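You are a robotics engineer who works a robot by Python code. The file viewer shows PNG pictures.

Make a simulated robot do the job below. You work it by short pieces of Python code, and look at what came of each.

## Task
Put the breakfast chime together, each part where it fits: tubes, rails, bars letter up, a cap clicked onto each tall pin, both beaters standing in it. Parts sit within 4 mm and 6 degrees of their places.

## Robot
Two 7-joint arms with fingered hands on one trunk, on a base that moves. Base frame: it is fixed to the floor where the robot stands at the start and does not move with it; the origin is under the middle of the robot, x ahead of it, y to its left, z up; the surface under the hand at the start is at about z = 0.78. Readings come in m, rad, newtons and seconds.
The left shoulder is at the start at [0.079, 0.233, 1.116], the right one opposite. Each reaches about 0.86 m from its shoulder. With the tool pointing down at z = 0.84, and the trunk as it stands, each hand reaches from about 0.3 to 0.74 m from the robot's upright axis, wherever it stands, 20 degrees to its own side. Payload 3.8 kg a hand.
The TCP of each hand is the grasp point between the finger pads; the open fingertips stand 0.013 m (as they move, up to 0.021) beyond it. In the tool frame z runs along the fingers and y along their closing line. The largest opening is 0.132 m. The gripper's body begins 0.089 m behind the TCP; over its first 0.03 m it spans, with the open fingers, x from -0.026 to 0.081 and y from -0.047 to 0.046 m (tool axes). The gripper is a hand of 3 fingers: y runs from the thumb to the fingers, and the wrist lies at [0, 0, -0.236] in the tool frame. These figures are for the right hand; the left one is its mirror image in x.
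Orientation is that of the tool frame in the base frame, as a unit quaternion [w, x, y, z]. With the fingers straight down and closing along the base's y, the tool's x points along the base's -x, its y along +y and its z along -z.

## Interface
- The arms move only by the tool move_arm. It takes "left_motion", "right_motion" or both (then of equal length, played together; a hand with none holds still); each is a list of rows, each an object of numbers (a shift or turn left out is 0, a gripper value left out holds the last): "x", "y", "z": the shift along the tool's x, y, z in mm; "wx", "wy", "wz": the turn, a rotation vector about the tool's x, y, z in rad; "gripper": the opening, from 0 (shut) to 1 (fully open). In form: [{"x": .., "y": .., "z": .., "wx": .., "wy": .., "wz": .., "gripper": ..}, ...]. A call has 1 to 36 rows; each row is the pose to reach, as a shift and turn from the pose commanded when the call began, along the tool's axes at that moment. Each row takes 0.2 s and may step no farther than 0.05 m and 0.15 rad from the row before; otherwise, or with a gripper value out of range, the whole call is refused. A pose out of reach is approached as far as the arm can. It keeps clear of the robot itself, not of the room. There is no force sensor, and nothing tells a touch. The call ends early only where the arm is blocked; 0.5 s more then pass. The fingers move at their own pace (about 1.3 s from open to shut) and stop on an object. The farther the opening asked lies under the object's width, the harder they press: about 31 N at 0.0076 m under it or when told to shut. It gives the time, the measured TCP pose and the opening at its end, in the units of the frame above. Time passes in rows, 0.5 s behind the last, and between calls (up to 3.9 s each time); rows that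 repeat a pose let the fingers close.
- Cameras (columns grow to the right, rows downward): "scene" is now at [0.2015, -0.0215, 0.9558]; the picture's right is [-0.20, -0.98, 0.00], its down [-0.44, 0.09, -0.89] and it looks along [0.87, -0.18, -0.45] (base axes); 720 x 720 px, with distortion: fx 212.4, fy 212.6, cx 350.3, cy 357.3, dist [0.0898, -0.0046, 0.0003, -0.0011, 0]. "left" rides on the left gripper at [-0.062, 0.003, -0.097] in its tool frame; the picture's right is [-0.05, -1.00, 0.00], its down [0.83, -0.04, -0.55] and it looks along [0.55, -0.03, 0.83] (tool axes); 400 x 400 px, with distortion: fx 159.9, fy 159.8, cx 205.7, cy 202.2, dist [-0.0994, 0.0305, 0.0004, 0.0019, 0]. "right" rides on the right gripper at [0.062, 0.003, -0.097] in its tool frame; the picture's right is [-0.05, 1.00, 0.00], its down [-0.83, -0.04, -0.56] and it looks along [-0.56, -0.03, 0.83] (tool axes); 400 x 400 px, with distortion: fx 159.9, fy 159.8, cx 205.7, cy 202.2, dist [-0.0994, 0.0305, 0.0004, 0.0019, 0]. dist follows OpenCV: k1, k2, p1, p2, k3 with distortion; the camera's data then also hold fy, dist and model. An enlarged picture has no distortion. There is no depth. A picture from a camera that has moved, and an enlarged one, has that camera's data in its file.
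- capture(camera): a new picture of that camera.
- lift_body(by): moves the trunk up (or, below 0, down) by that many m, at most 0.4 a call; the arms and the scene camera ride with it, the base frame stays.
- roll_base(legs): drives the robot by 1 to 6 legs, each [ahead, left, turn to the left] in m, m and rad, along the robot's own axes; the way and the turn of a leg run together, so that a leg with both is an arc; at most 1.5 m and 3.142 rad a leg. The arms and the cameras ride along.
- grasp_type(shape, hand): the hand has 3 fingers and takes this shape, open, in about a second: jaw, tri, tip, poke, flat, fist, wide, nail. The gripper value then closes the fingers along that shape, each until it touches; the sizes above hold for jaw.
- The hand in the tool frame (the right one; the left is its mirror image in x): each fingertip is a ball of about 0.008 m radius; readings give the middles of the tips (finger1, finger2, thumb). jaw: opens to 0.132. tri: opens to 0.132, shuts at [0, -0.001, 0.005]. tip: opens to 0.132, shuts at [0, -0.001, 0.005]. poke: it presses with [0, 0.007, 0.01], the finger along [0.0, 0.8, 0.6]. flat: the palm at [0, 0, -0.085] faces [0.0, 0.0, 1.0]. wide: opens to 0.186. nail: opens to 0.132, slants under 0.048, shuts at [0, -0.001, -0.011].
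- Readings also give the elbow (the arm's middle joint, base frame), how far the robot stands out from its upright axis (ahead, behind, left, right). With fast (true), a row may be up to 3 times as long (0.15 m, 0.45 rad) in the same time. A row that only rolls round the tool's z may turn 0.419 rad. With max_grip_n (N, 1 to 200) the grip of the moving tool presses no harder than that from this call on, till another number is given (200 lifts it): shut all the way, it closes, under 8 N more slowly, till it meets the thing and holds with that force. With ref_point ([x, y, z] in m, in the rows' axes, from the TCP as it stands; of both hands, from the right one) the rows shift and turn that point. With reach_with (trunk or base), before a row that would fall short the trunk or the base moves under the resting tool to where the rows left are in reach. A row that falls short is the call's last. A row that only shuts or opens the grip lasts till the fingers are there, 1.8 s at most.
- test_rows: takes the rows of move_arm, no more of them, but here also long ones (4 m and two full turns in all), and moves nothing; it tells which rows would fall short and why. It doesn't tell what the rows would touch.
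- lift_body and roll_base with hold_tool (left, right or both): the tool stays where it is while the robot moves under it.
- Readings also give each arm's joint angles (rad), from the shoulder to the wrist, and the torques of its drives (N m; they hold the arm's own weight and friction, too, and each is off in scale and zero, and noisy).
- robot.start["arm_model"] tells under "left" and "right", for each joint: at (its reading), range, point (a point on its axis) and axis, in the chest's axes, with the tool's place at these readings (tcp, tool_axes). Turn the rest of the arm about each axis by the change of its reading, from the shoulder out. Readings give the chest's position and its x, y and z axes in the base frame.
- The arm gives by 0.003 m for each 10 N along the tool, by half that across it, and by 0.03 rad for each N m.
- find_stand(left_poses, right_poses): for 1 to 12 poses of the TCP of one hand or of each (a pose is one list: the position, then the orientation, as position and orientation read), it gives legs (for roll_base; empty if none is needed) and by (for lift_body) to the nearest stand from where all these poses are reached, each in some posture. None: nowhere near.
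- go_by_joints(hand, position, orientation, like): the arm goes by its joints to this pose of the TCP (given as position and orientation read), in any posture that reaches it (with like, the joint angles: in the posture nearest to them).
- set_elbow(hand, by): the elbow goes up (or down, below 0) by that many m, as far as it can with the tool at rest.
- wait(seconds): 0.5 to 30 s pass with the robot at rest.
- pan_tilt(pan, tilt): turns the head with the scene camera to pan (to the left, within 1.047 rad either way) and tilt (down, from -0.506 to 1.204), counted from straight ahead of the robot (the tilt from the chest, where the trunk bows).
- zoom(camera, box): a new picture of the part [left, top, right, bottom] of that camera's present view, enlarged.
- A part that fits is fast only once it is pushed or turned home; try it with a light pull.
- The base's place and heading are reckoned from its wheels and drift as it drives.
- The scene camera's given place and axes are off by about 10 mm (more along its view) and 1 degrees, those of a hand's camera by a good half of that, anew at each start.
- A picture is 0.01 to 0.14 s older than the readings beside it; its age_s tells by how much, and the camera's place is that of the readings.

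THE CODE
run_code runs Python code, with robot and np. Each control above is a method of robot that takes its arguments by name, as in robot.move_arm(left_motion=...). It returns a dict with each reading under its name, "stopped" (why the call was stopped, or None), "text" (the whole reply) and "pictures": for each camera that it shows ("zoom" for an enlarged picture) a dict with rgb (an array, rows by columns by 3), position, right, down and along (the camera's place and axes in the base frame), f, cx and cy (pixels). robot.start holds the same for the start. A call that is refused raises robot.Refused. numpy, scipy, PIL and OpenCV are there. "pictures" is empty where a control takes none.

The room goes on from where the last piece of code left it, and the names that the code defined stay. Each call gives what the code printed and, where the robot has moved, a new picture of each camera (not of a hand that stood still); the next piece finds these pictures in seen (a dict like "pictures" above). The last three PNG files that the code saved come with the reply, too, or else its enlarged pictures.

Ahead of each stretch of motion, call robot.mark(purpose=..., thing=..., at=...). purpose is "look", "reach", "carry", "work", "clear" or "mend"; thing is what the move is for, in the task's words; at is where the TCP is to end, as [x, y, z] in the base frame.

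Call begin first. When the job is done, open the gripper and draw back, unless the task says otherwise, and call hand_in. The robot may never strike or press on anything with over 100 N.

Request:
begin()

```text
The code runs in /workdir/runs/start0.
clock: 0.0
left_position: [0.4382, -0.028, 1.0648]
left_orientation: [0.001, -0.001, 1.0, 0.0]
left_opening: 0.1322
left_shape: jaw
left_fingertips: [[-0.0124, 0.0743, 0.0053], [0.0122, 0.0733, 0.0048], [-0.0003, -0.0747, 0.0044]]
left_joint angles: [2.283, 0.674, -1.197, 1.571, -1.21, 1.765, -0.108]
left_joint torques: [15.13, 4.96, 6.88, -0.9, -0.01, -0.05, -0.19]
left_elbow: [0.3813, 0.257, 1.2335]
right_position: [0.3868, -0.4972, 1.0915]
right_orientation: [0.001, 0.0, 1.0, 0.0]
right_opening: 0.1318
right_shape: jaw
right_fingertips: [[0.0113, 0.0742, 0.0044], [-0.0126, 0.0736, 0.0059], [-0.0002, -0.0749, 0.004]]
right_joint angles: [0.367, 1.873, 0.531, 1.592, -1.255, 2.011, 1.852]
right_joint torques: [5.18, 9.42, 6.75, -1.09, -0.35, 0.1, -0.07]
right_elbow: [0.1222, -0.5457, 1.1924]
trunk travel left (down, up): [-0.4, 0.081]
robot x, y, heading: [0.0002, 0.0001, 0.002]
stands out: [0.526, 0.28, 0.319, 0.609]
chest position: [0.0332, -0.0007, 1.1003]
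chest axes: [[0.9151, 0.0, -0.4032], [0.0, 1.0, 0.0], [0.4032, 0.0, 0.9151]]
head pan, tilt: [-0.206, 0.471]
at 0 s; pictures: scene, right, left
```

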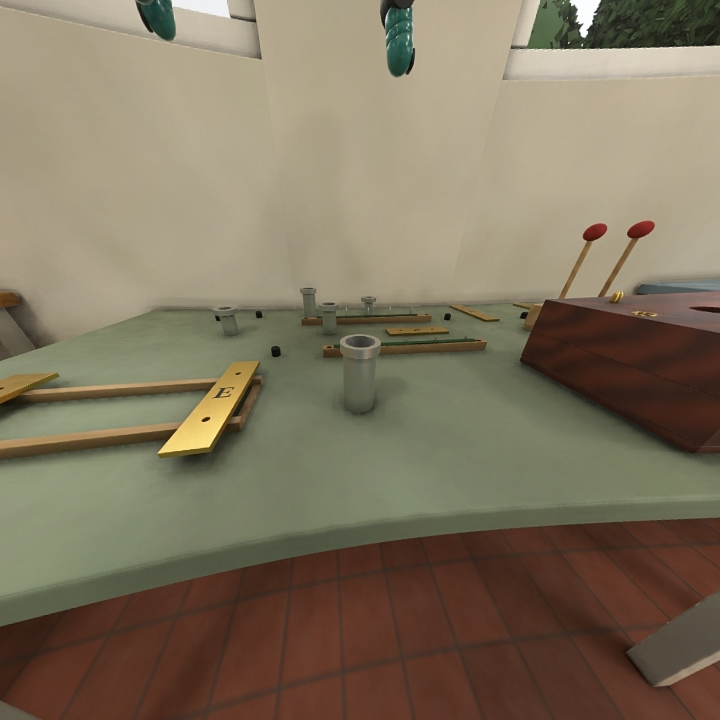

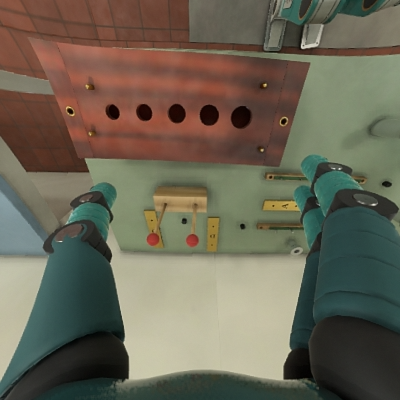

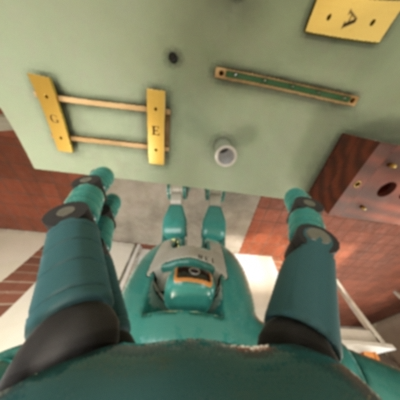

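```python
import json, cv2
from PIL import Image
s=robot.start
print([k for k in s.keys()])
print(json.dumps(s['arm_model'],default=lambda o:o.tolist())[:3000])
for k,p in s['pictures'].items():
    print(k,{a:(b if a!='rgb' else b.shape) for a,b in p.items()})
print([m for m in dir(robot) if not m.startswith('_')])
r=robot.zoom(camera='scene',box=[180,240,420,480])
print(r['text'])
p=r['pictures']['zoom']
print({a:(b if a!='rgb' else b.shape) for a,b in p.items()})
r=robot.zoom(camera='scene',box=[360,200,600,440])
r=robot.zoom(camera='scene',box=[480,200,720,440])
```

```text
['stopped', 'text', 'clock', 'left_position', 'left_orientation', 'left_opening', 'left_shape', 'left_fingertips', 'left_joint angles', 'left_joint torques', 'left_elbow', 'right_position', 'right_orientation', 'right_opening', 'right_shape', 'right_fingertips', 'right_joint angles', 'right_joint torques', 'right_elbow', 'trunk travel left (down, up)', 'robot x, y, heading', 'stands out', 'chest position', 'chest axes', 'head pan, tilt', 'pictures', 'arm_model']
{"left": {"at": [2.28324, 0.67387, -1.19799, 1.57045, -1.21021, 1.76453, -0.10786], "range": [[-1.15192, 2.96706], [-0.40143, 2.56563], [-2.56563, 2.56563], [0.03491, 2.51327], [-2.86234, 2.86234], [-2.00713, 2.00713], [-3.00197, 3.00197]], "point": [[0.02, 0.1739, 0.0], [0.0354, 0.2329, 0.0322], [0.1036, 0.2493, 0.0989], [0.2632, 0.2586, 0.2609], [0.2859, 0.1707, 0.3022], [0.2898, -0.0267, 0.3467], [0.312, -0.0267, 0.2964]], "axis": [[0.0, -0.9553, -0.2955], [-0.6536, -0.2237, 0.723], [-0.7045, -0.169, -0.6892], [0.7094, -0.1413, -0.6905], [-0.0195, 0.9754, -0.2196], [0.9095, 0.1086, 0.4013], [-0.4037, 0.0005, 0.9149]], "slides": [false, false, false, false, false, false, false], "tcp": [0.3852, -0.0268, 0.1304], "tool_axes": [[-0.9149,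 -0.001, -0.4037], [-0.0007, 1.0, -0.0009], [0.4037, -0.0005, -0.9149]]}, "right": {"at": [0.36582, 1.87361, 0.53128, 1.59087, -1.25419, 2.00992, 1.85249], "range": [[-1.15192, 2.96706], [-0.40143, 2.56563], [-2.56563, 2.56563], [0.03491, 2.51327], [-2.86234, 2.86234], [-2.00713, 2.00713], [-3.00197, 3.00197]], "point": [[0.02, -0.1739, 0.0], [0.0273, -0.2425, 0.0013], [0.0272, -0.3348, 0.0301], [0.0454, -0.5434, 0.1194], [0.1052, -0.5476, 0.1992], [0.2314, -0.4967, 0.3489], [0.2536, -0.4967, 0.2986]], "axis": [[0.0, -0.9553, 0.2955], [-0.9338, -0.1057, -0.3418], [-0.001, -0.9546, 0.298], [-0.7816, 0.1866, 0.5952], [0.6237, 0.2514, 0.7401], [-0.2543, 0.9606, -0.112], [0.4038, 0.0002, -0.9148]], "slides": [false, false, false, false, false, false, false], "tcp": [0.3268, -0.4966, 0.1327], "tool_axes": [[-0.9148, 0.0001, -0.4038], [0.0, 1.0, 0.0002], [0.4038, 0.0002, -0.9148]]}}
scene {'position': array([ 0.2015, -0.0215,  0.9558]), 'right': array([-0.2045, -0.9789,  0.    ]), 'down': array([-0.4444,  0.0928, -0.891 ]), 'along': array([ 0.8722, -0.1822, -0.454 ]), 'f': 212.4, 'cx': 350.3, 'cy': 357.3, 'fy': 212.6, 'dist': array([ 0.0898, -0.0046,  0.0003, -0.0011,  0.    ]), 'model': 'radial', 'age_s': 0.044, 'rgb': (720, 720, 3)}
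right {'position': array([ 0.3232, -0.4926,  1.1876]), 'right': array([5.260e-02, 9.986e-01, 9.000e-04]), 'down': array([ 0.8303, -0.0443,  0.5557]), 'along': array([ 0.5549, -0.0284, -0.8314]), 'f': 159.9, 'cx': 205.7, 'cy': 202.2, 'fy': 159.8, 'dist': array([-0.0994,  0.0305,  0.0004,  0.0019,  0.    ]), 'model': 'radial', 'age_s': 0.033, 'rgb': (400, 400, 3)}
left {'position': array([ 0.5017, -0.0225,  1.1628]), 'right': array([ 5.210e-02, -9.986e-01,  9.000e-04]), 'down': array([-0.831 , -0.0429,  0.5545]), 'along': array([-0.5538, -0.0297, -0.8322]), 'f': 159.9, 'cx': 205.7, 'cy': 202.2, 'fy': 159.8, 'dist': array([-0.0994,  0.0305,  0.0004,  0.0019,  0.    ]), 'model': 'radial', 'age_s': 0.034, 'rgb': (400, 400, 3)}
['Refused', 'start']
3.10 times; it has an f, cx and cy of its own
{'position': array([ 0.2015, -0.0215,  0.9558]), 'right': array([-0.2045, -0.9789,  0.    ]), 'down': array([-0.4444,  0.0928, -0.891 ]), 'along': array([ 0.8722, -0.1822, -0.454 ]), 'f': 657.7, 'cx': 503.3, 'cy': 352.3, 'age_s': 0.044, 'rgb': (720, 720, 3)}
at 0 s; pictures: 002_zoom.png, 003_zoom.png, 004_zoom.png
```

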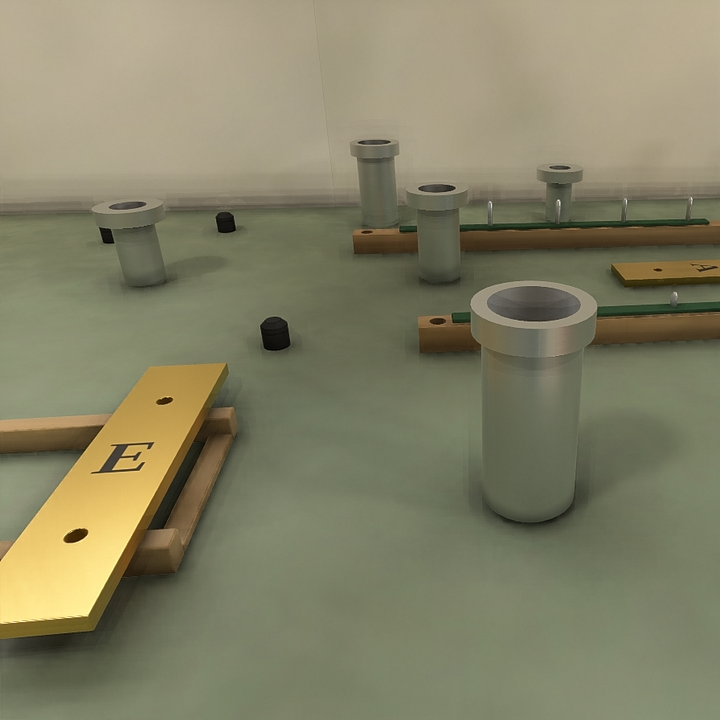

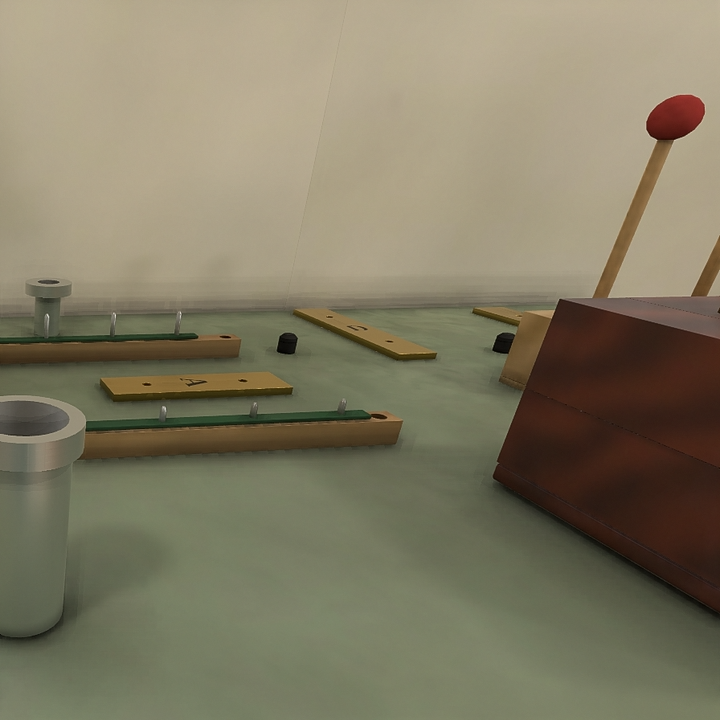

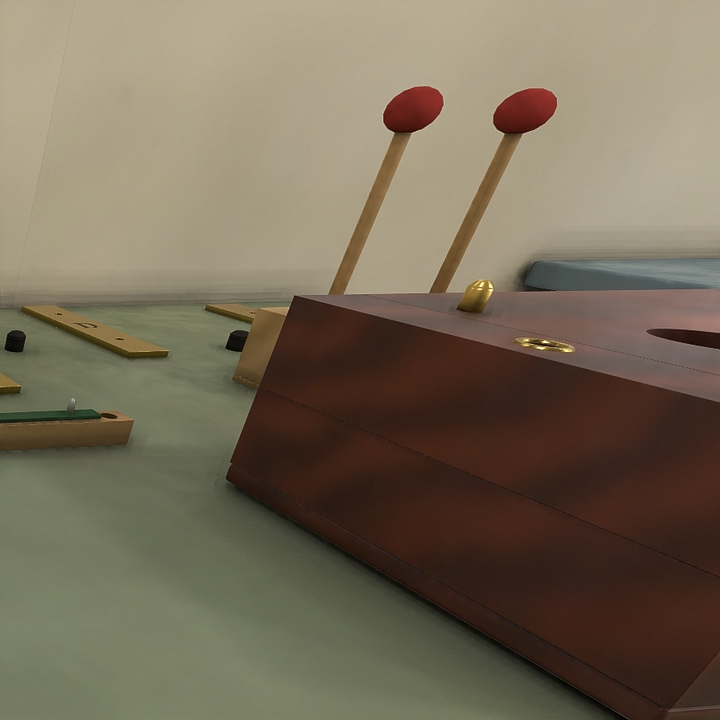

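```python
Z={}
Z['r1']=robot.zoom(camera='right',box=[20,20,180,180])['pictures']['zoom']
Z['r2']=robot.zoom(camera='right',box=[160,20,320,180])['pictures']['zoom']
Z['r3']=robot.zoom(camera='right',box=[130,160,260,290])['pictures']['zoom']
print(Z['r1']['rgb'].shape)
```

```text
(400, 400, 3)
at 0 s; pictures: 005_zoom.png, 006_zoom.png, 007_zoom.png
```

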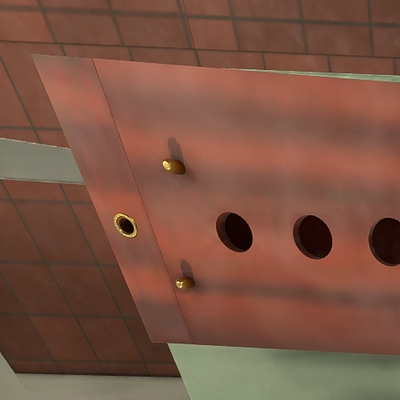

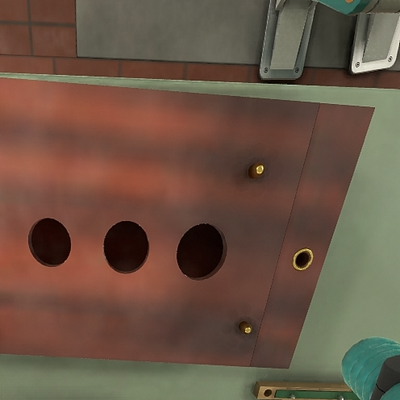

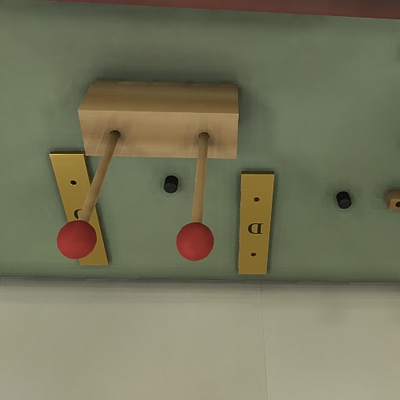

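```python
Z['r4']=robot.zoom(camera='right',box=[240,110,400,270])['pictures']['zoom']
Z['l1']=robot.zoom(camera='left',box=[10,20,200,210])['pictures']['zoom']
Z['l2']=robot.zoom(camera='left',box=[200,0,400,200])['pictures']['zoom']
```

```text
at 0 s; pictures: 008_zoom.png, 009_zoom.png, 010_zoom.png
```

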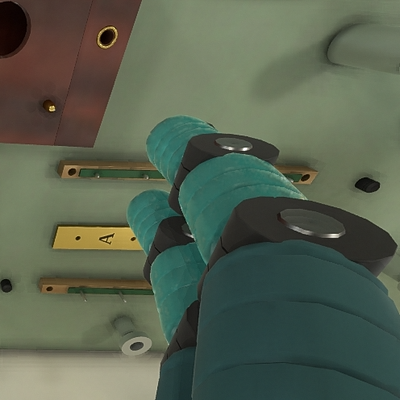

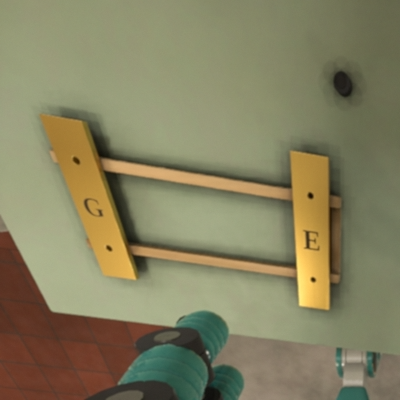

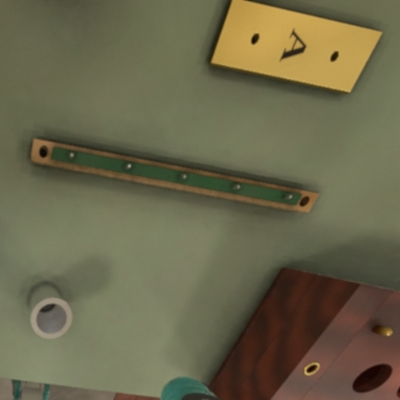

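```python
from scipy.spatial.transform import Rotation as Rot
from scipy.optimize import least_squares
np.set_printoptions(precision=4,suppress=True,linewidth=160)
def camR(p):
    M=np.array([p['right'],p['down'],p['along']]).T
    U,_,Vt=np.linalg.svd(M); return U@Vt
def Kd(p):
    K=np.array([[p['f'],0,p['cx']],[0,p.get('fy',p['f']),p['cy']],[0,0,1.]])
    d=np.array(p['dist'],float) if 'dist' in p else np.zeros(5)
    return K,d
def proj(p,X):
    X=np.atleast_2d(np.array(X,float)); K,d=Kd(p)
    c=(X-p['position'])@camR(p)
    x=c[:,0]/c[:,2]; y=c[:,1]/c[:,2]; r2=x*x+y*y
    k=1+d[0]*r2+d[1]*r2**2+d[4]*r2**3
    xd=x*k+2*d[2]*x*y+d[3]*(r2+2*x*x); yd=y*k+d[2]*(r2+2*y*y)+2*d[3]*x*y
    uv=np.stack([K[0,0]*xd+K[0,2],K[1,1]*yd+K[1,2]],1)
    uv[c[:,2]<=0.005]=-1e4
    return uv
def ray(p,uv):
    K,d=Kd(p); uv=np.atleast_2d(np.array(uv,float))
    n=cv2.undistortPointsIter(uv.reshape(-1,1,2),K,d,None,None,(3,100,1e-9)).reshape(-1,2)
    v=np.c_[n,np.ones(len(n))]@camR(p).T
    return v/np.linalg.norm(v,axis=1,keepdims=True)
def onz(p,uv,z):
    v=ray(p,uv); t=(z-p['position'][2])/v[:,2]
    return p['position']+v*t[:,None]
def tri(obs):
    A=np.zeros((3,3));b=np.zeros(3)
    for p,uv in obs:
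        v=ray(p,uv)[0]; M=np.eye(3)-np.outer(v,v); A+=M;b+=M@p['position']
    X=np.linalg.solve(A,b)
    return X,[np.round(proj(p,X)[0]-np.array(uv),1) for p,uv in obs]
def ortho(p,z,x0,x1,y0,y1,res=0.001,grid=0.05,name=None):
    xs=np.arange(x1,x0,-res); ys=np.arange(y1,y0,-res)
    XX,YY=np.meshgrid(xs,ys,indexing='ij')
    uv=proj(p,np.c_[XX.ravel(),YY.ravel(),np.full(XX.size,z)]).astype(np.float32)
    im=cv2.remap(p['rgb'],uv[:,0].reshape(XX.shape),uv[:,1].reshape(XX.shape),cv2.INTER_CUBIC)
    im=np.ascontiguousarray(im)
    if grid:
        for x in np.arange(np.ceil(x0/grid)*grid,x1,grid):
            r=int(round((x1-x)/res)); cv2.line(im,(0,r),(8,r),(255,255,0),1); cv2.putText(im,'%.2f'%x,(10,r+4),0,0.35,(255,255,0),1)
            for y in np.arange(np.ceil(y0/grid)*grid,y1,grid):
                c=int(round((y1-y)/res)); cv2.drawMarker(im,(c,r),(0,255,255),cv2.MARKER_CROSS,5,1)
        for y in np.arange(np.ceil(y0/grid)*grid,y1,grid):
            c=int(round((y1-y)/res)); cv2.putText(im,'%.2f'%y,(c-14,12),0,0.35,(255,255,0),1)
    if name: Image.fromarray(im).save(name)
    return im
P0=s['pictures']
ortho(P0['left'],0.78,0.2,0.9,-0.5,0.55,name='ol.png')
ortho(P0['right'],0.78,0.2,0.9,-0.85,0.2,name='or.png')
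ortho(P0['scene'],0.78,0.2,0.9,-0.6,0.45,name='os.png')
```

```text
at 0 s; pictures: ol.png, or.png, os.png
```

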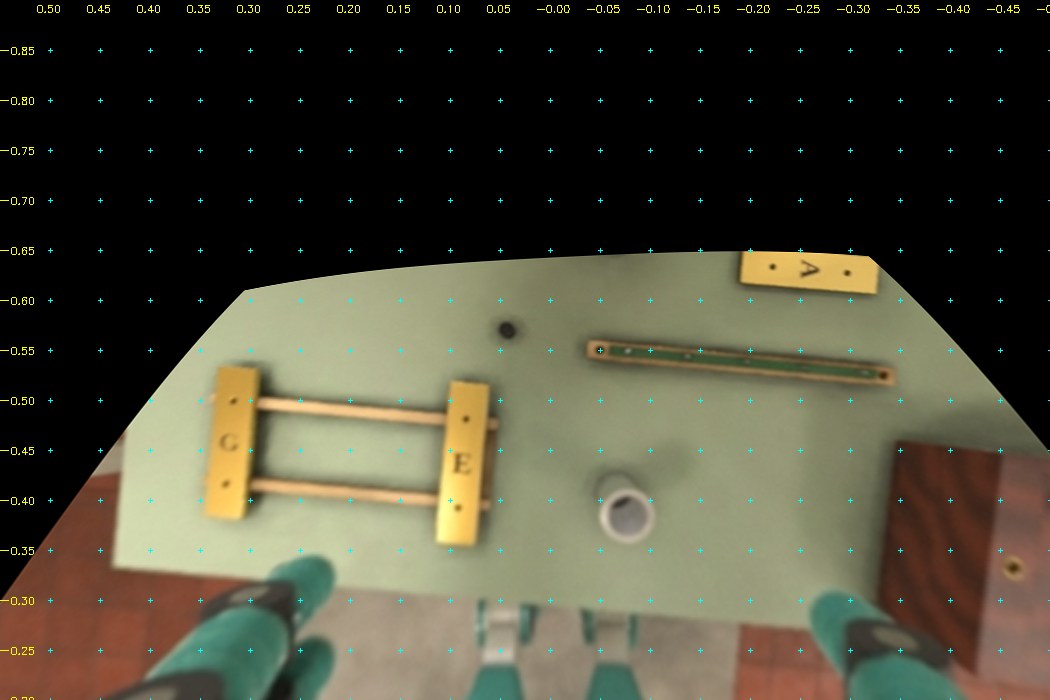

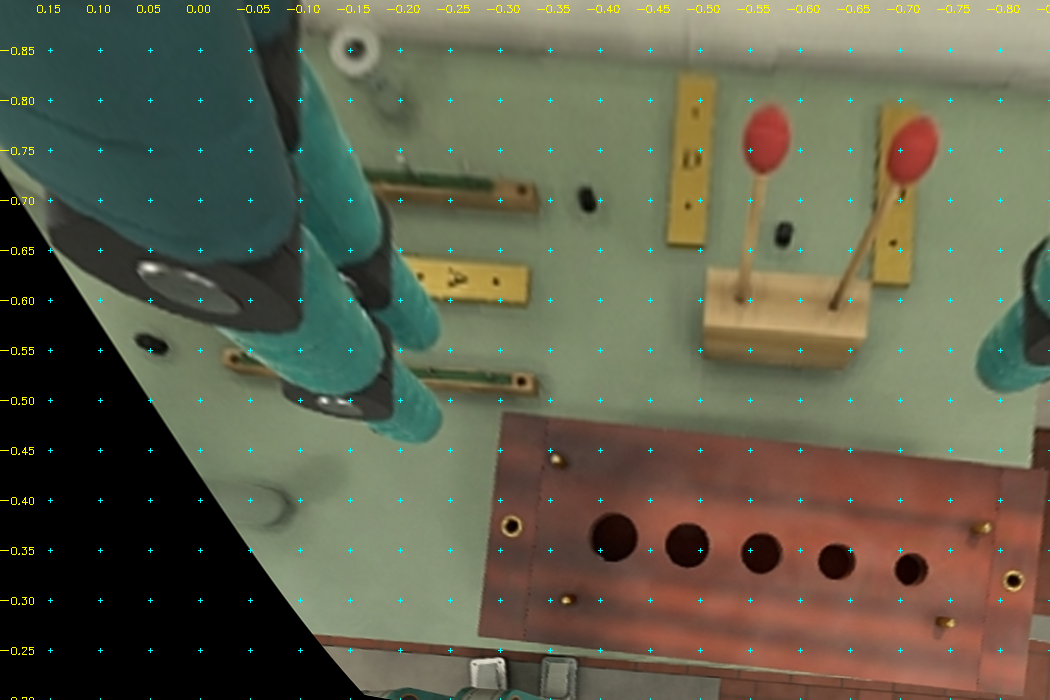

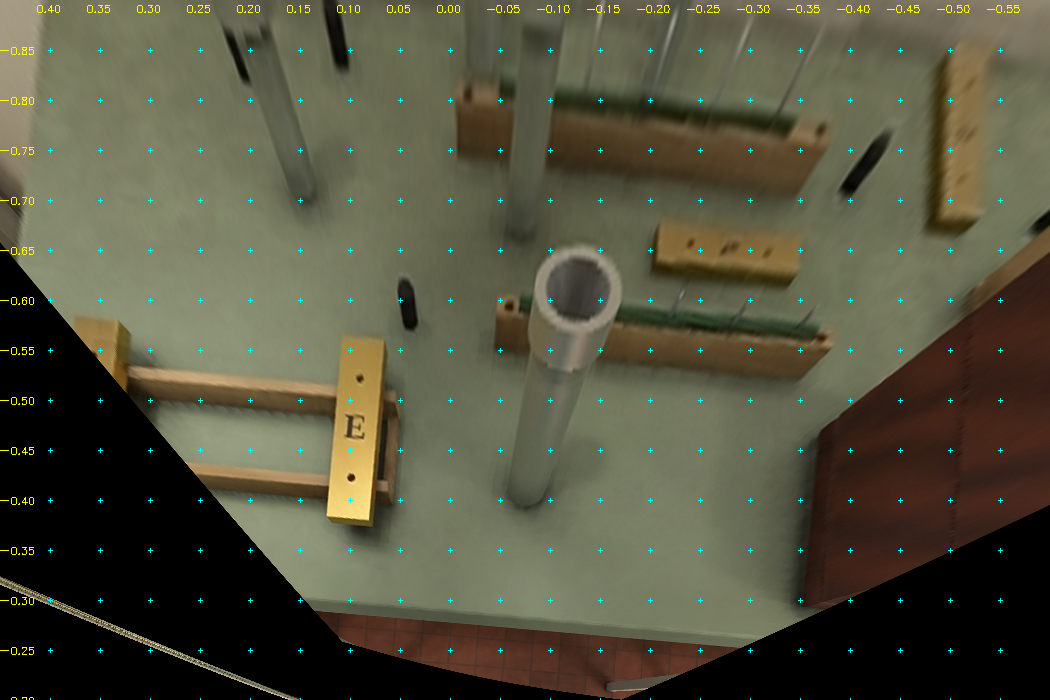

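```python
import time
t=time.time()
def zoomat(cam,u,v,h):
    N=720 if cam=='scene' else 400
    u=min(max(u,h),N-h); v=min(max(v,h),N-h)
    return robot.zoom(camera=cam,box=[int(round(u-h)),int(round(v-h)),int(round(u-h))+int(2*h),int(round(v-h))+int(2*h)])['pictures']['zoom']
Z['s1']=zoomat('scene',345,320,60)
Z['s2']=zoomat('scene',440,330,60)
Z['s3']=zoomat('scene',250,330,60)
print(time.time()-t)
```

```text
3.339053153991699
at 0 s; pictures: 011_zoom.png, 012_zoom.png, 013_zoom.png
```

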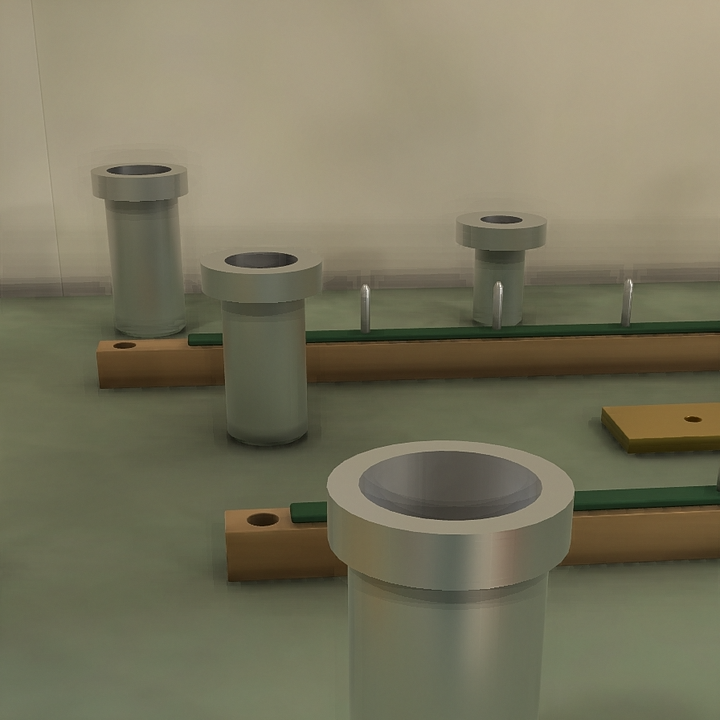

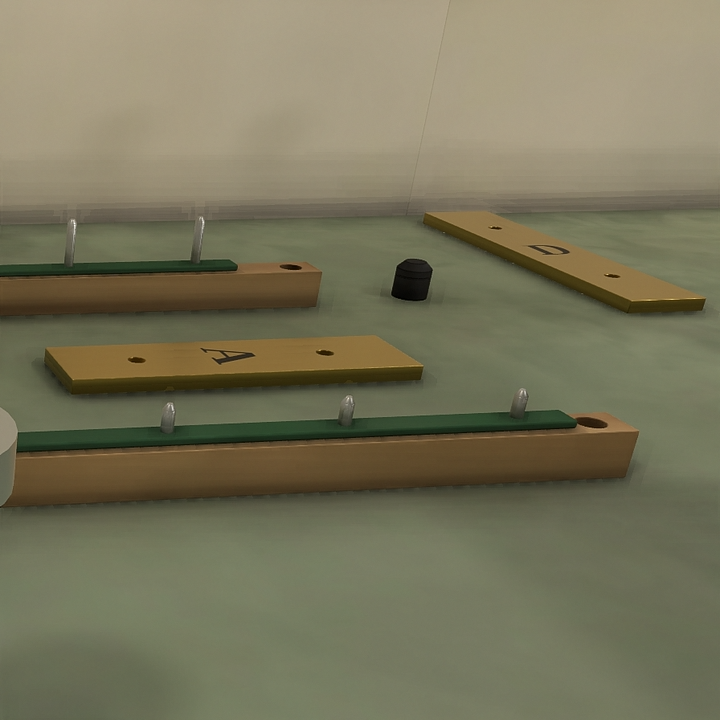

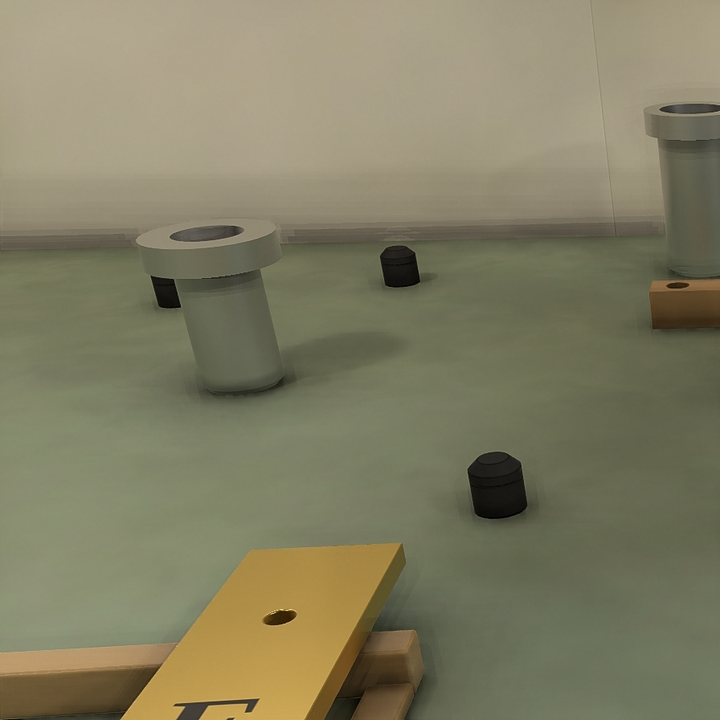

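```python
Z['s4']=zoomat('scene',400,60,60)
Z['s5']=zoomat('scene',150,60,60)
Z['l3']=zoomat('left',200,250,90)
down=[0,0,1,0]
for pos in [[0.41,-0.075,0.85],[0.83,-0.03,0.85],[0.82,0.2,0.79],[0.74,-0.49,0.785],[0.70,-0.69,0.785]]:
    for h in ['left_poses','right_poses']:
        r=robot.find_stand(**{h:[pos+down]})
        print(pos,h,r['text'])
```

```text
[0.41, -0.075, 0.85] left_poses legs: []
by: 0.0
[0.41, -0.075, 0.85] right_poses legs: []
by: -0.1
[0.83, -0.03, 0.85] left_poses legs: [[0.225, -0.075, 0.0], [0.0, 0.0, -0.262]]
by: 0.0
[0.83, -0.03, 0.85] right_poses legs: [[0.225, 0.075, 0.0], [0.0, 0.0, 0.262]]
by: 0.0
[0.82, 0.2, 0.79] left_poses legs: [[0.225, 0.0, 0.0], [0.0, 0.0, -0.262]]
by: 0.0
[0.82, 0.2, 0.79] right_poses legs: [[0.15, 0.075, 0.0], [0.0, 0.0, 1.047]]
by: 0.0
[0.74, -0.49, 0.785] left_poses legs: [[0.15, -0.225, 0.0], [0.0, 0.0, -1.047]]
by: 0.0
[0.74, -0.49, 0.785] right_poses legs: [[0.225, -0.075, 0.0]]
by: 0.0
[0.7, -0.69, 0.785] left_poses legs: [[0.075, -0.45, 0.0], [0.0, 0.0, -1.047]]
by: 0.0
[0.7, -0.69, 0.785] right_poses legs: [[0.225, -0.15, 0.0], [0.0, 0.0, 0.262]]
by: 0.0
at 0 s; pictures: scene, 014_zoom.png, 015_zoom.png, 016_zoom.png
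```

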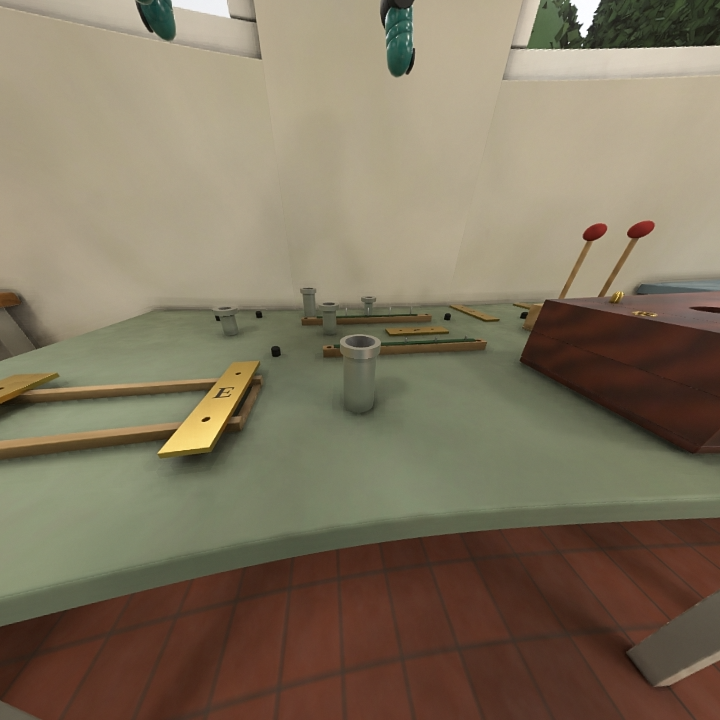

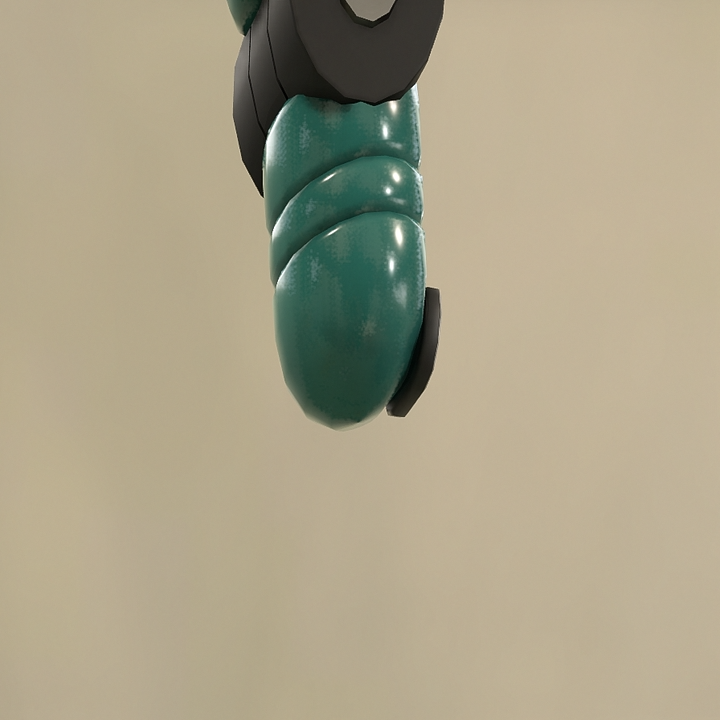

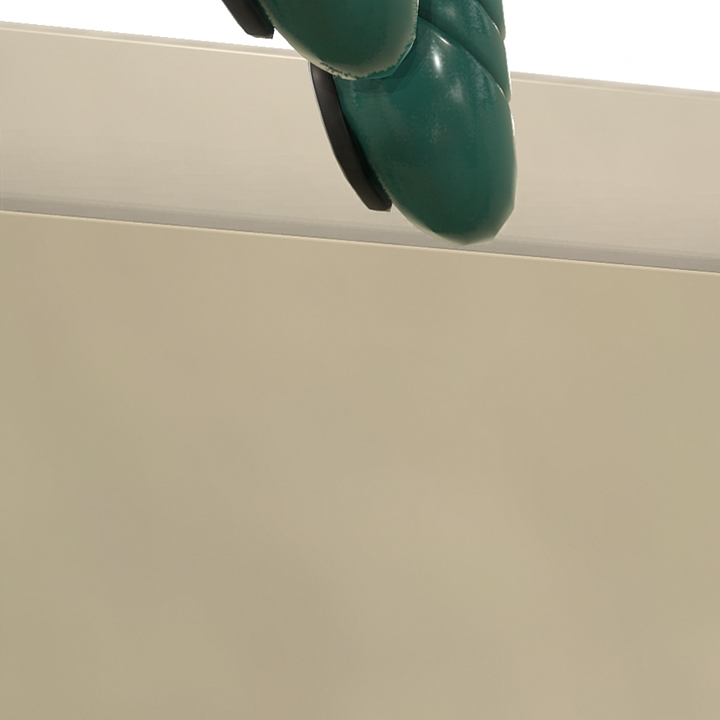

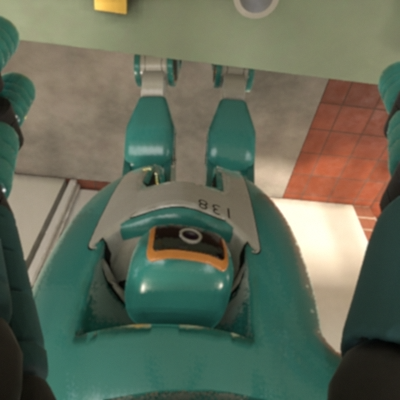

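```python
Z['r5']=zoomat('right',330,50,70)
Z['l4']=zoomat('left',195,225,45)
Z['l5']=zoomat('left',200,290,80)
for k in ['r5','l4','l5']:
    print(k,Z[k]['f'],Z[k]['cx'],Z[k]['cy'])
def big(p,n=800):
    return cv2.resize(p['rgb'],(n,n),interpolation=cv2.INTER_CUBIC)
Image.fromarray(np.hstack([big(Z['r5']),big(Z['l4'])])).save('a.png')
```

```text
r5 411.8 -141.1 564.2
l4 691.9 248.7 97.6
l5 365.6 215.7 -18.0
at 0 s; pictures: a.png
```

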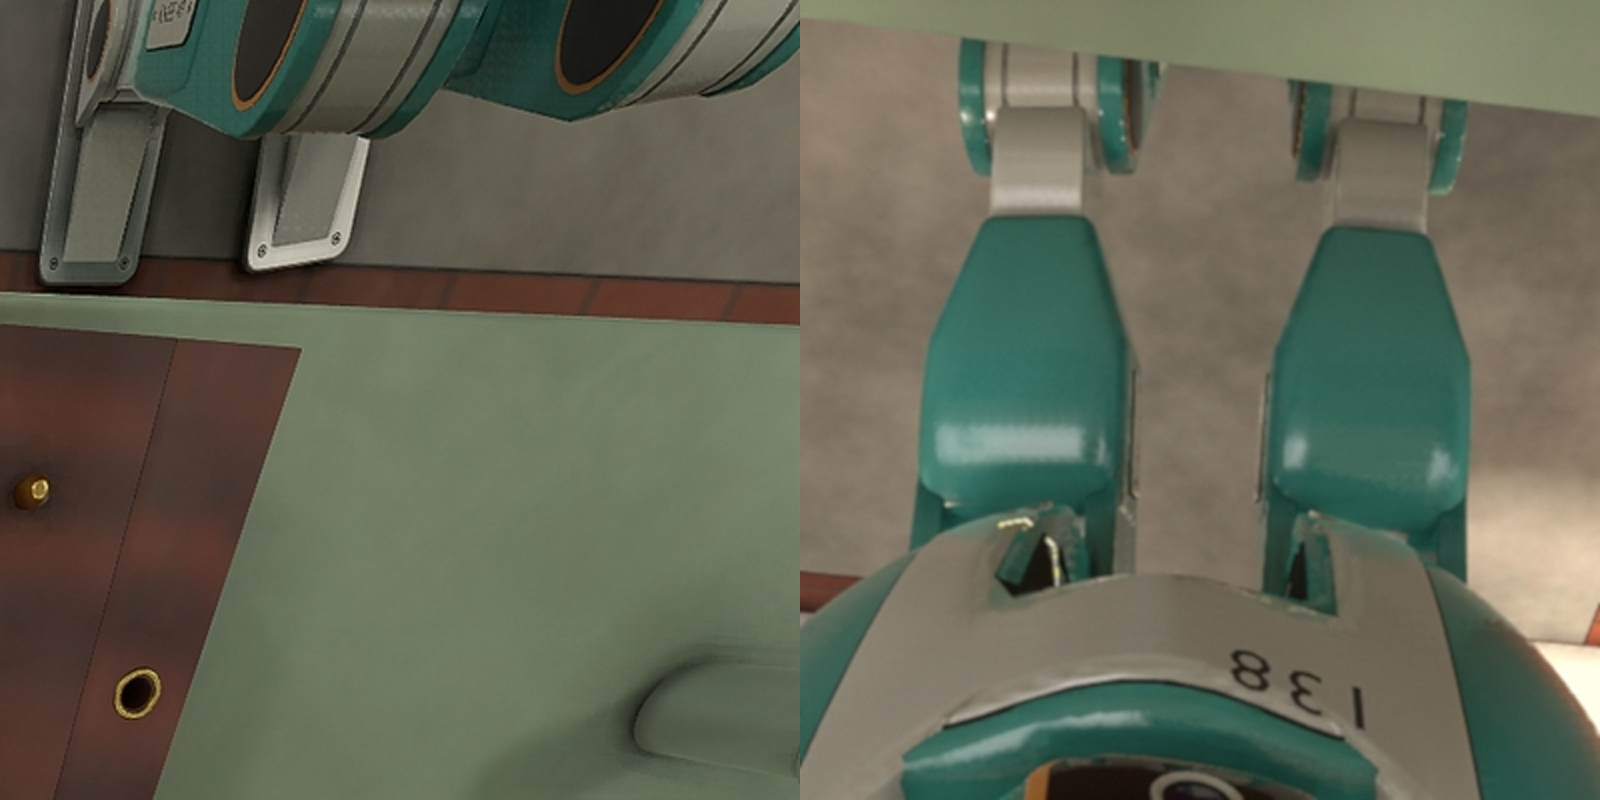

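```python
AM=s['arm_model']
def q2R(q): return Rot.from_quat([q[1],q[2],q[3],q[0]]).as_matrix()
def R2q(R):
    q=Rot.from_matrix(R).as_quat(); return [float(q[3]),float(q[0]),float(q[1]),float(q[2])]
def Rz(a): return Rot.from_rotvec([0,0,a]).as_matrix()
def fk_chest(h,q):
    m=AM[h]; R=np.eye(3); t=np.zeros(3); pts=[]; axs=[]
    for i in range(7):
        a=np.array(m['axis'][i]); a=a/np.linalg.norm(a); p=np.array(m['point'][i])
        pts.append(R@p+t); axs.append(R@a)
        Ri=Rot.from_rotvec(a*(q[i]-m['at'][i])).as_matrix()
        t=t+R@(p-Ri@p); R=R@Ri
    T=np.array(m['tool_axes']).T
    return R@np.array(m['tcp'])+t, R@T, np.array(pts), np.array(axs)
def chest(r): return np.array(r['chest position']), np.array(r['chest axes']).T
cp,cR=chest(s)
for h in ['left','right']:
    p,R,pts,axs=fk_chest(h,s[h+'_joint angles'])
    print(h,cp+cR@p,s[h+'_position']); print(cR@R); print(cp+pts@cR.T)
# rough triangulation
S,RR,L=P0['scene'],P0['right'],P0['left']
print('socket1',tri([(S,(644,314)),(RR,(284,121)),(L,(357.5,184))]))
print('peg BL tip',tri([(S,(620,292)),(RR,(261.5,149.5)),(L,(390,166))]))
print('rail hole R',tri([(Z['s2'],(591,422)),(Z['r4'],(73,172)),(Z['l2'],(304,201))]))
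print('rail hole L',tri([(Z['s1'],(263,519)),(Z['r4'],(305,177)),(Z['l2'],(44,152))]))
print('A hole R',tri([(Z['s2'],(324,352)),(Z['r4'],(79,238)),(Z['l2'],(334,56))]))
print('tall rail hole R',tri([(Z['s2'],(290,267)),(Z['r4'],(50,287))]))
print('small tube',tri([(Z['s1'],(501,219)),(Z['r4'],(136,345))]))
print('near tube',tri([(Z['s1'],(450,485)),(Z['l2'],(51,318))]))
print('cap near',tri([(Z['s3'],(494,458)),(Z['l1'],(342,86))]))
print('l4 rays')
for uv in [(195,287),(195,340),(110,215),(120,108)]:
    print(uv,[onz(Z['l4'],uv,z)[0] for z in (0.5,0.7,0.78,0.85,0.9)])
```

```text
left [ 0.438  -0.0275  1.0645] [0.4382, -0.028, 1.0648]
[[-1.     -0.0002  0.0003]
 [-0.0002  1.     -0.0008]
 [-0.0003 -0.0008 -1.    ]]
[[ 0.0515  0.1732  1.0922]
 [ 0.0786  0.2322  1.1155]
 [ 0.1679  0.2486  1.149 ]
 [ 0.3793  0.258   1.2329]
 [ 0.4166  0.1701  1.2616]
 [ 0.438  -0.0273  1.3009]
 [ 0.438  -0.0273  1.2459]]
right [ 0.3856 -0.4973  1.09  ] [0.3868, -0.4972, 1.0915]
[[-0.9999 -0.0012  0.0004]
 [-0.0012  1.     -0.0006]
 [-0.0004 -0.0006 -0.9999]]
[[ 0.0515 -0.1746  1.0922]
 [ 0.0587 -0.2432  1.0905]
 [ 0.0702 -0.3355  1.1168]
 [ 0.1229 -0.5442  1.1911]
 [ 0.2098 -0.5483  1.2401]
 [ 0.3855 -0.4972  1.3263]
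 [ 0.3855 -0.4972  1.2713]]
socket1 (array([ 0.3682, -0.3543,  0.8809]), [array([-4.4,  5.4]), array([-0.3,  4. ]), array([0.5, 3.7])])
peg BL tip (array([ 0.4144, -0.39  ,  0.8898]), [array([-6.1,  7.1]), array([1. , 2.7]), array([3. , 3.8])])
rail hole R (array([ 0.518 , -0.3247,  0.7971]), [array([-14.9,  12.5]), array([-0.2,  4.4]), array([1.4, 6.7])])
rail hole L (array([ 0.541 , -0.0517,  0.7997]), [array([-9.6, 11.1]), array([-1.2,  6.9]), array([1.9, 9. ])])
A hole R (array([ 0.6201, -0.2954,  0.7877]), [array([-11.2,   8. ]), array([-0.1,  3.4]), array([0.6, 8.2])])
tall rail hole R (array([ 0.6923, -0.3259,  0.8   ]), [array([3.3, 4.5]), array([1. , 1.4])])
small tube (array([ 0.7836, -0.1962,  0.8334]), [array([2.1, 3.4]), array([1., 1.])])
near tube (array([ 0.4095, -0.0707,  0.8651]), [array([-27.9,   5.4]), array([4.8, 1.4])])
cap near (array([0.5645, 0.0383, 0.8019]), [array([-5.5, -0.1]), array([ 1.8, -0. ])])
l4 rays
(195, 287) [array([-0.2633,  0.0127,  0.5   ]), array([-0.0324,  0.0021,  0.7   ]), array([ 0.0599, -0.0022,  0.78  ]), array([ 0.1407, -0.0059,  0.85  ]), array([ 0.1984, -0.0086,  0.9   ])]
(195, 340) [array([-0.3803,  0.0116,  0.5   ]), array([-0.1142,  0.0013,  0.7   ]), array([-0.0077, -0.0028,  0.78  ]), array([ 0.0854, -0.0064,  0.85  ]), array([ 0.152, -0.009,  0.9  ])]
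(110, 215) [array([-0.1314,  0.1241,  0.5   ]), array([0.0596, 0.0798, 0.7   ]), array([0.136 , 0.0621, 0.78  ]), array([0.2029, 0.0467, 0.85  ]), array([0.2507, 0.0356, 0.9   ])]
(120, 108) [array([0.0384, 0.1025, 0.5   ]), array([0.1782, 0.0648, 0.7   ]), array([0.2341, 0.0497, 0.78  ]), array([0.2831, 0.0365, 0.85  ]), array([0.318 , 0.0271, 0.9   ])]
at 0 s; pictures: none, as the robot has not moved
```

```python
RD=np.diag([-1.,1,-1])
def Rdown(yaw): return Rz(yaw)@RD
def rows_from(p0,R0,poses):
    rows=[]
    for ps in poses:
        p,R=ps[0],ps[1]
        d=R0.T@(np.array(p)-p0)*1000; w=Rot.from_matrix(R0.T@R).as_rotvec()
        row=dict(x=float(d[0]),y=float(d[1]),z=float(d[2]),wx=float(w[0]),wy=float(w[1]),wz=float(w[2]))
        if len(ps)>2 and ps[2] is not None: row['gripper']=float(ps[2])
        rows.append(row)
    return rows
t=time.time()
p0=np.array(s['right_position']);R0=q2R(s['right_orientation'])
for tgt,yaw in [((0.41,-0.2,0.86),0),((0.41,-0.071,0.86),0),((0.41,-0.071,0.86),0.7),((0.66,-0.233,0.79),0),((0.68,-0.233,0.79),0),((0.22,-0.45,0.9),0),((0.22,-0.45,0.9),-1.0),((0.1,-0.7,0.9),0)]:
    r=robot.test_rows(right_motion=rows_from(p0,R0,[(np.array(tgt)+[0,0,0.08],Rdown(yaw)),(tgt,Rdown(yaw))]))
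    print(tgt,yaw,r['text'],[k for k in r if k not in('text',)],round(time.time()-t,1))
```

```text
(0.41, -0.2, 0.86) 0 every row is in reach
right fingertips at the last pose, as now bent (base frame): [[0.397, -0.125, 0.855], [0.421, -0.125, 0.854], [0.409, -0.274, 0.855]] ['stopped', 'every row is in reach', 'right fingertips at the last pose, as now bent (base frame)', 'pictures'] 0.1
(0.41, -0.071, 0.86) 0 right hand would fall short: row 1, 2 (row 1: joint 2 at its end (1 is at the shoulder); short by 0.08 m and 0.0 rad; the last pose is in reach with the trunk moved by 0.05 m; with reach_with the robot looks for a place from which the rows are in reach)
right fingertips at the last pose, as now bent (base frame): [[0.397, 0.004, 0.855], [0.421, 0.004, 0.854], [0.409, -0.145, 0.855]] ['stopped', 'right hand would fall short', 'right fingertips at the last pose, as now bent (base frame)', 'pictures'] 0.4
(0.41, -0.071, 0.86) 0.7 right hand would fall short: row 1, 2 (row 1: joint 2 at its end (1 is at the shoulder); short by 0.08 m and 0.122 rad; the last pose is in reach with the trunk moved by 0.05 m; with reach_with the robot looks for a place from which the rows are in reach)
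right fingertips at the last pose, as now bent (base frame): [[0.352, -0.021, 0.855], [0.37, -0.006, 0.855], [0.457, -0.128, 0.855]] ['stopped', 'right hand would fall short', 'right fingertips at the last pose, as now bent (base frame)', 'pictures'] 0.6
(0.66, -0.233, 0.79) 0 right hand would fall short: row 1, 2 (row 1: joint 2 at its end (1 is at the shoulder); short by 0.142 m and 0.0 rad; another posture of the arm reaches the last pose; with reach_with the robot looks for a place from which the rows are in reach)
right fingertips at the last pose, as now bent (base frame): [[0.647, -0.158, 0.784], [0.671, -0.158, 0.784], [0.659, -0.307, 0.785]] ['stopped', 'right hand would fall short', 'right fingertips at the last pose, as now bent (base frame)', 'pictures'] 0.9
(0.68, -0.233, 0.79) 0 right hand would fall short: row 1, 2 (row 1: joint 2 at its end (1 is at the shoulder); short by 0.163 m and 0.0 rad; another posture of the arm reaches the last pose; with reach_with the robot looks for a place from which the rows are in reach)
right fingertips at the last pose, as now bent (base frame): [[0.667, -0.158, 0.784], [0.691, -0.158, 0.784], [0.679, -0.307, 0.785]] ['stopped', 'right hand would fall short', 'right fingertips at the last pose, as now bent (base frame)', 'pictures'] 1.1
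(0.22, -0.45, 0.9) 0 every row is in reach
right fingertips at the last pose, as now bent (base frame): [[0.207, -0.375, 0.895], [0.231, -0.375, 0.895], [0.219, -0.524, 0.896]] ['stopped', 'every row is in reach', 'right fingertips at the last pose, as now bent (base frame)', 'pictures'] 1.3
(0.22, -0.45, 0.9) -1.0 every row is in reach
right fingertips at the last pose, as now bent (base frame): [[0.275, -0.399, 0.895], [0.288, -0.419, 0.895], [0.156, -0.49, 0.896]] ['stopped', 'every row is in reach', 'right fingertips at the last pose, as now bent (base frame)', 'pictures'] 1.4
(0.1, -0.7, 0.9) 0 every row is in reach
right fingertips at the last pose, as now bent (base frame): [[0.087, -0.625, 0.895], [0.111, -0.625, 0.895], [0.099, -0.774, 0.896]] ['stopped', 'every row is in reach', 'right fingertips at the last pose, as now bent (base frame)', 'pictures'] 1.6
at 0 s; pictures: scene
```

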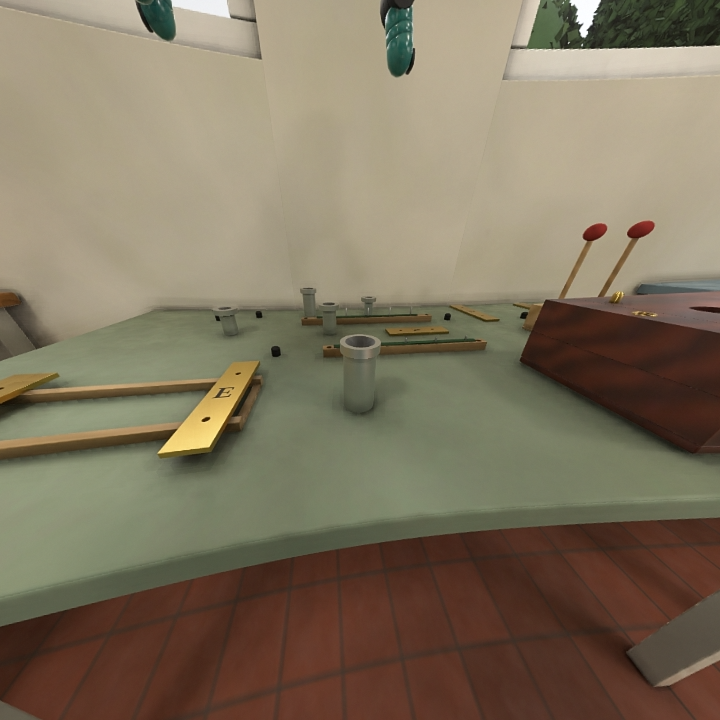

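```python
p0=np.array(s['left_position']);R0=q2R(s['left_orientation'])
def okL(tgt,yaw):
    r=robot.test_rows(left_motion=rows_from(p0,R0,[(p0+[0.02,0.15,-0.05],Rdown(yaw/2)),(np.array(tgt)+[0,0,0.04],Rdown(yaw)),(tgt,Rdown(yaw))]))
    tx=r['text']
    return '#' if tx.startswith('every') else ('o' if 'another posture' in tx else '.')
t=time.time()
for z,yaw in [(0.79,-np.pi/2),(0.96,-np.pi/2)]:
    print('z',z,'yaw',yaw)
    ys=np.arange(0.85,-0.3,-0.05)
    print('      '+' '.join('%3d'%round(y*100) for y in ys))
    for x in np.arange(0.75,0.04,-0.05):
        print('%.2f  '%x+' '.join('  '+(okL((x,y,z),yaw) if 0.12<np.hypot(x-0.079,y-0.233)<0.68 else ' ') for y in ys))
print(time.time()-t)
```

```text
z 0.79 yaw -1.5707963267948966
       85  80  75  70  65  60  55  50  45  40  35  30  25  20  15  10   5   0  -5 -10 -15 -20 -25
0.75                                                .   .   .   .                                
0.70                                .   .   .   .   .   .   .   .   .   .   .                    
0.65                        .   .   .   o   o   #   #   #   #   #   #   #   #   .   .            
0.60                    .   .   o   o   #   #   #   #   #   #   #   #   #   #   #   #   .   .    
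0.55                .   .   o   o   o   #   #   #   #   #   #   #   #   #   #   #   #   #   .   .
0.50            .   .   o   o   o   #   #   #   #   #   #   #   #   #   #   #   #   #   #   #   .
0.45        .   .   o   o   o   o   #   #   #   #   #   #   #   #   #   #   #   #   #   #   #   #
0.40        .   o   o   o   o   o   #   #   #   #   #   #   #   #   #   #   #   #   #   #   #   #
0.35    .   .   o   o   o   o   #   #   #   #   #   #   #   #   #   #   #   #   #   #   #   #   #
0.30    .   o   o   o   o   o   o   #   #   #   #   #   o   o   #   #   #   #   #   #   #   #   #
0.25    .   o   o   o   o   o   o   #   #   #   o   .   .   .   .   .   #   #   #   #   #   #   #
0.20    .   o   o   o   o   o   o   #   o   .   .   .   .   .   .   .   .   .   .   #   #   #   #
0.15    o   o   o   o   o   o   o   o   o   .   .                   .   .   .   .   .   #   #   o
0.10    o   o   o   o   o   o   o   o   .   .                       .   .   .   .   .   .   .   .
0.05    o   o   o   o   o   o   o   o   .   .   .                   .   .   .   .   .   .   .   .
z 0.96 yaw -1.5707963267948966
       85  80  75  70  65  60  55  50  45  40  35  30  25  20  15  10   5   0  -5 -10 -15 -20 -25
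0.75                                                .   .   .   .                                
0.70                                .   .   .   .   .   .   .   .   .   .   .                    
0.65                        .   .   .   o   o   #   #   #   #   #   #   #   o   .   .            
0.60                    .   .   o   o   o   #   #   #   #   #   #   #   #   #   #   o   .   .    
0.55                .   .   o   o   o   #   #   #   #   #   #   #   #   #   #   #   #   #   .   .
0.50            .   .   o   o   o   #   #   #   #   #   #   #   #   #   #   #   #   #   #   #   .
0.45        .   .   o   o   o   o   #   #   #   #   #   #   #   #   #   #   #   #   #   #   #   #
0.40        .   o   o   o   o   o   #   #   #   #   #   #   #   #   #   #   #   #   #   #   #   #
0.35    .   .   o   o   o   o   o   #   #   #   #   #   #   #   #   #   #   #   #   #   #   #   #
0.30    .   o   o   o   o   o   o   #   #   #   #   #   #   o   #   #   #   #   #   #   #   #   #
0.25    .   o   o   o   o   o   o   #   #   #   o   .   .   .   .   .   #   .   .   #   #   #   #
0.20    .   o   o   o   o   o   o   o   o   .   .   .   .   .   .   .   .   .   .   .   #   #   #
0.15    o   o   o   o   o   o   o   o   o   .   .                   .   .   .   .   .   .   .   .
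0.10    o   o   o   o   o   o   o   o   .   .                       .   .   .   .   .   .   .   .
0.05    o   o   o   o   o   o   o   o   .   .   .                   .   .   .   .   .   .   .   .
140.1965045928955
at 0 s; pictures: scene
```

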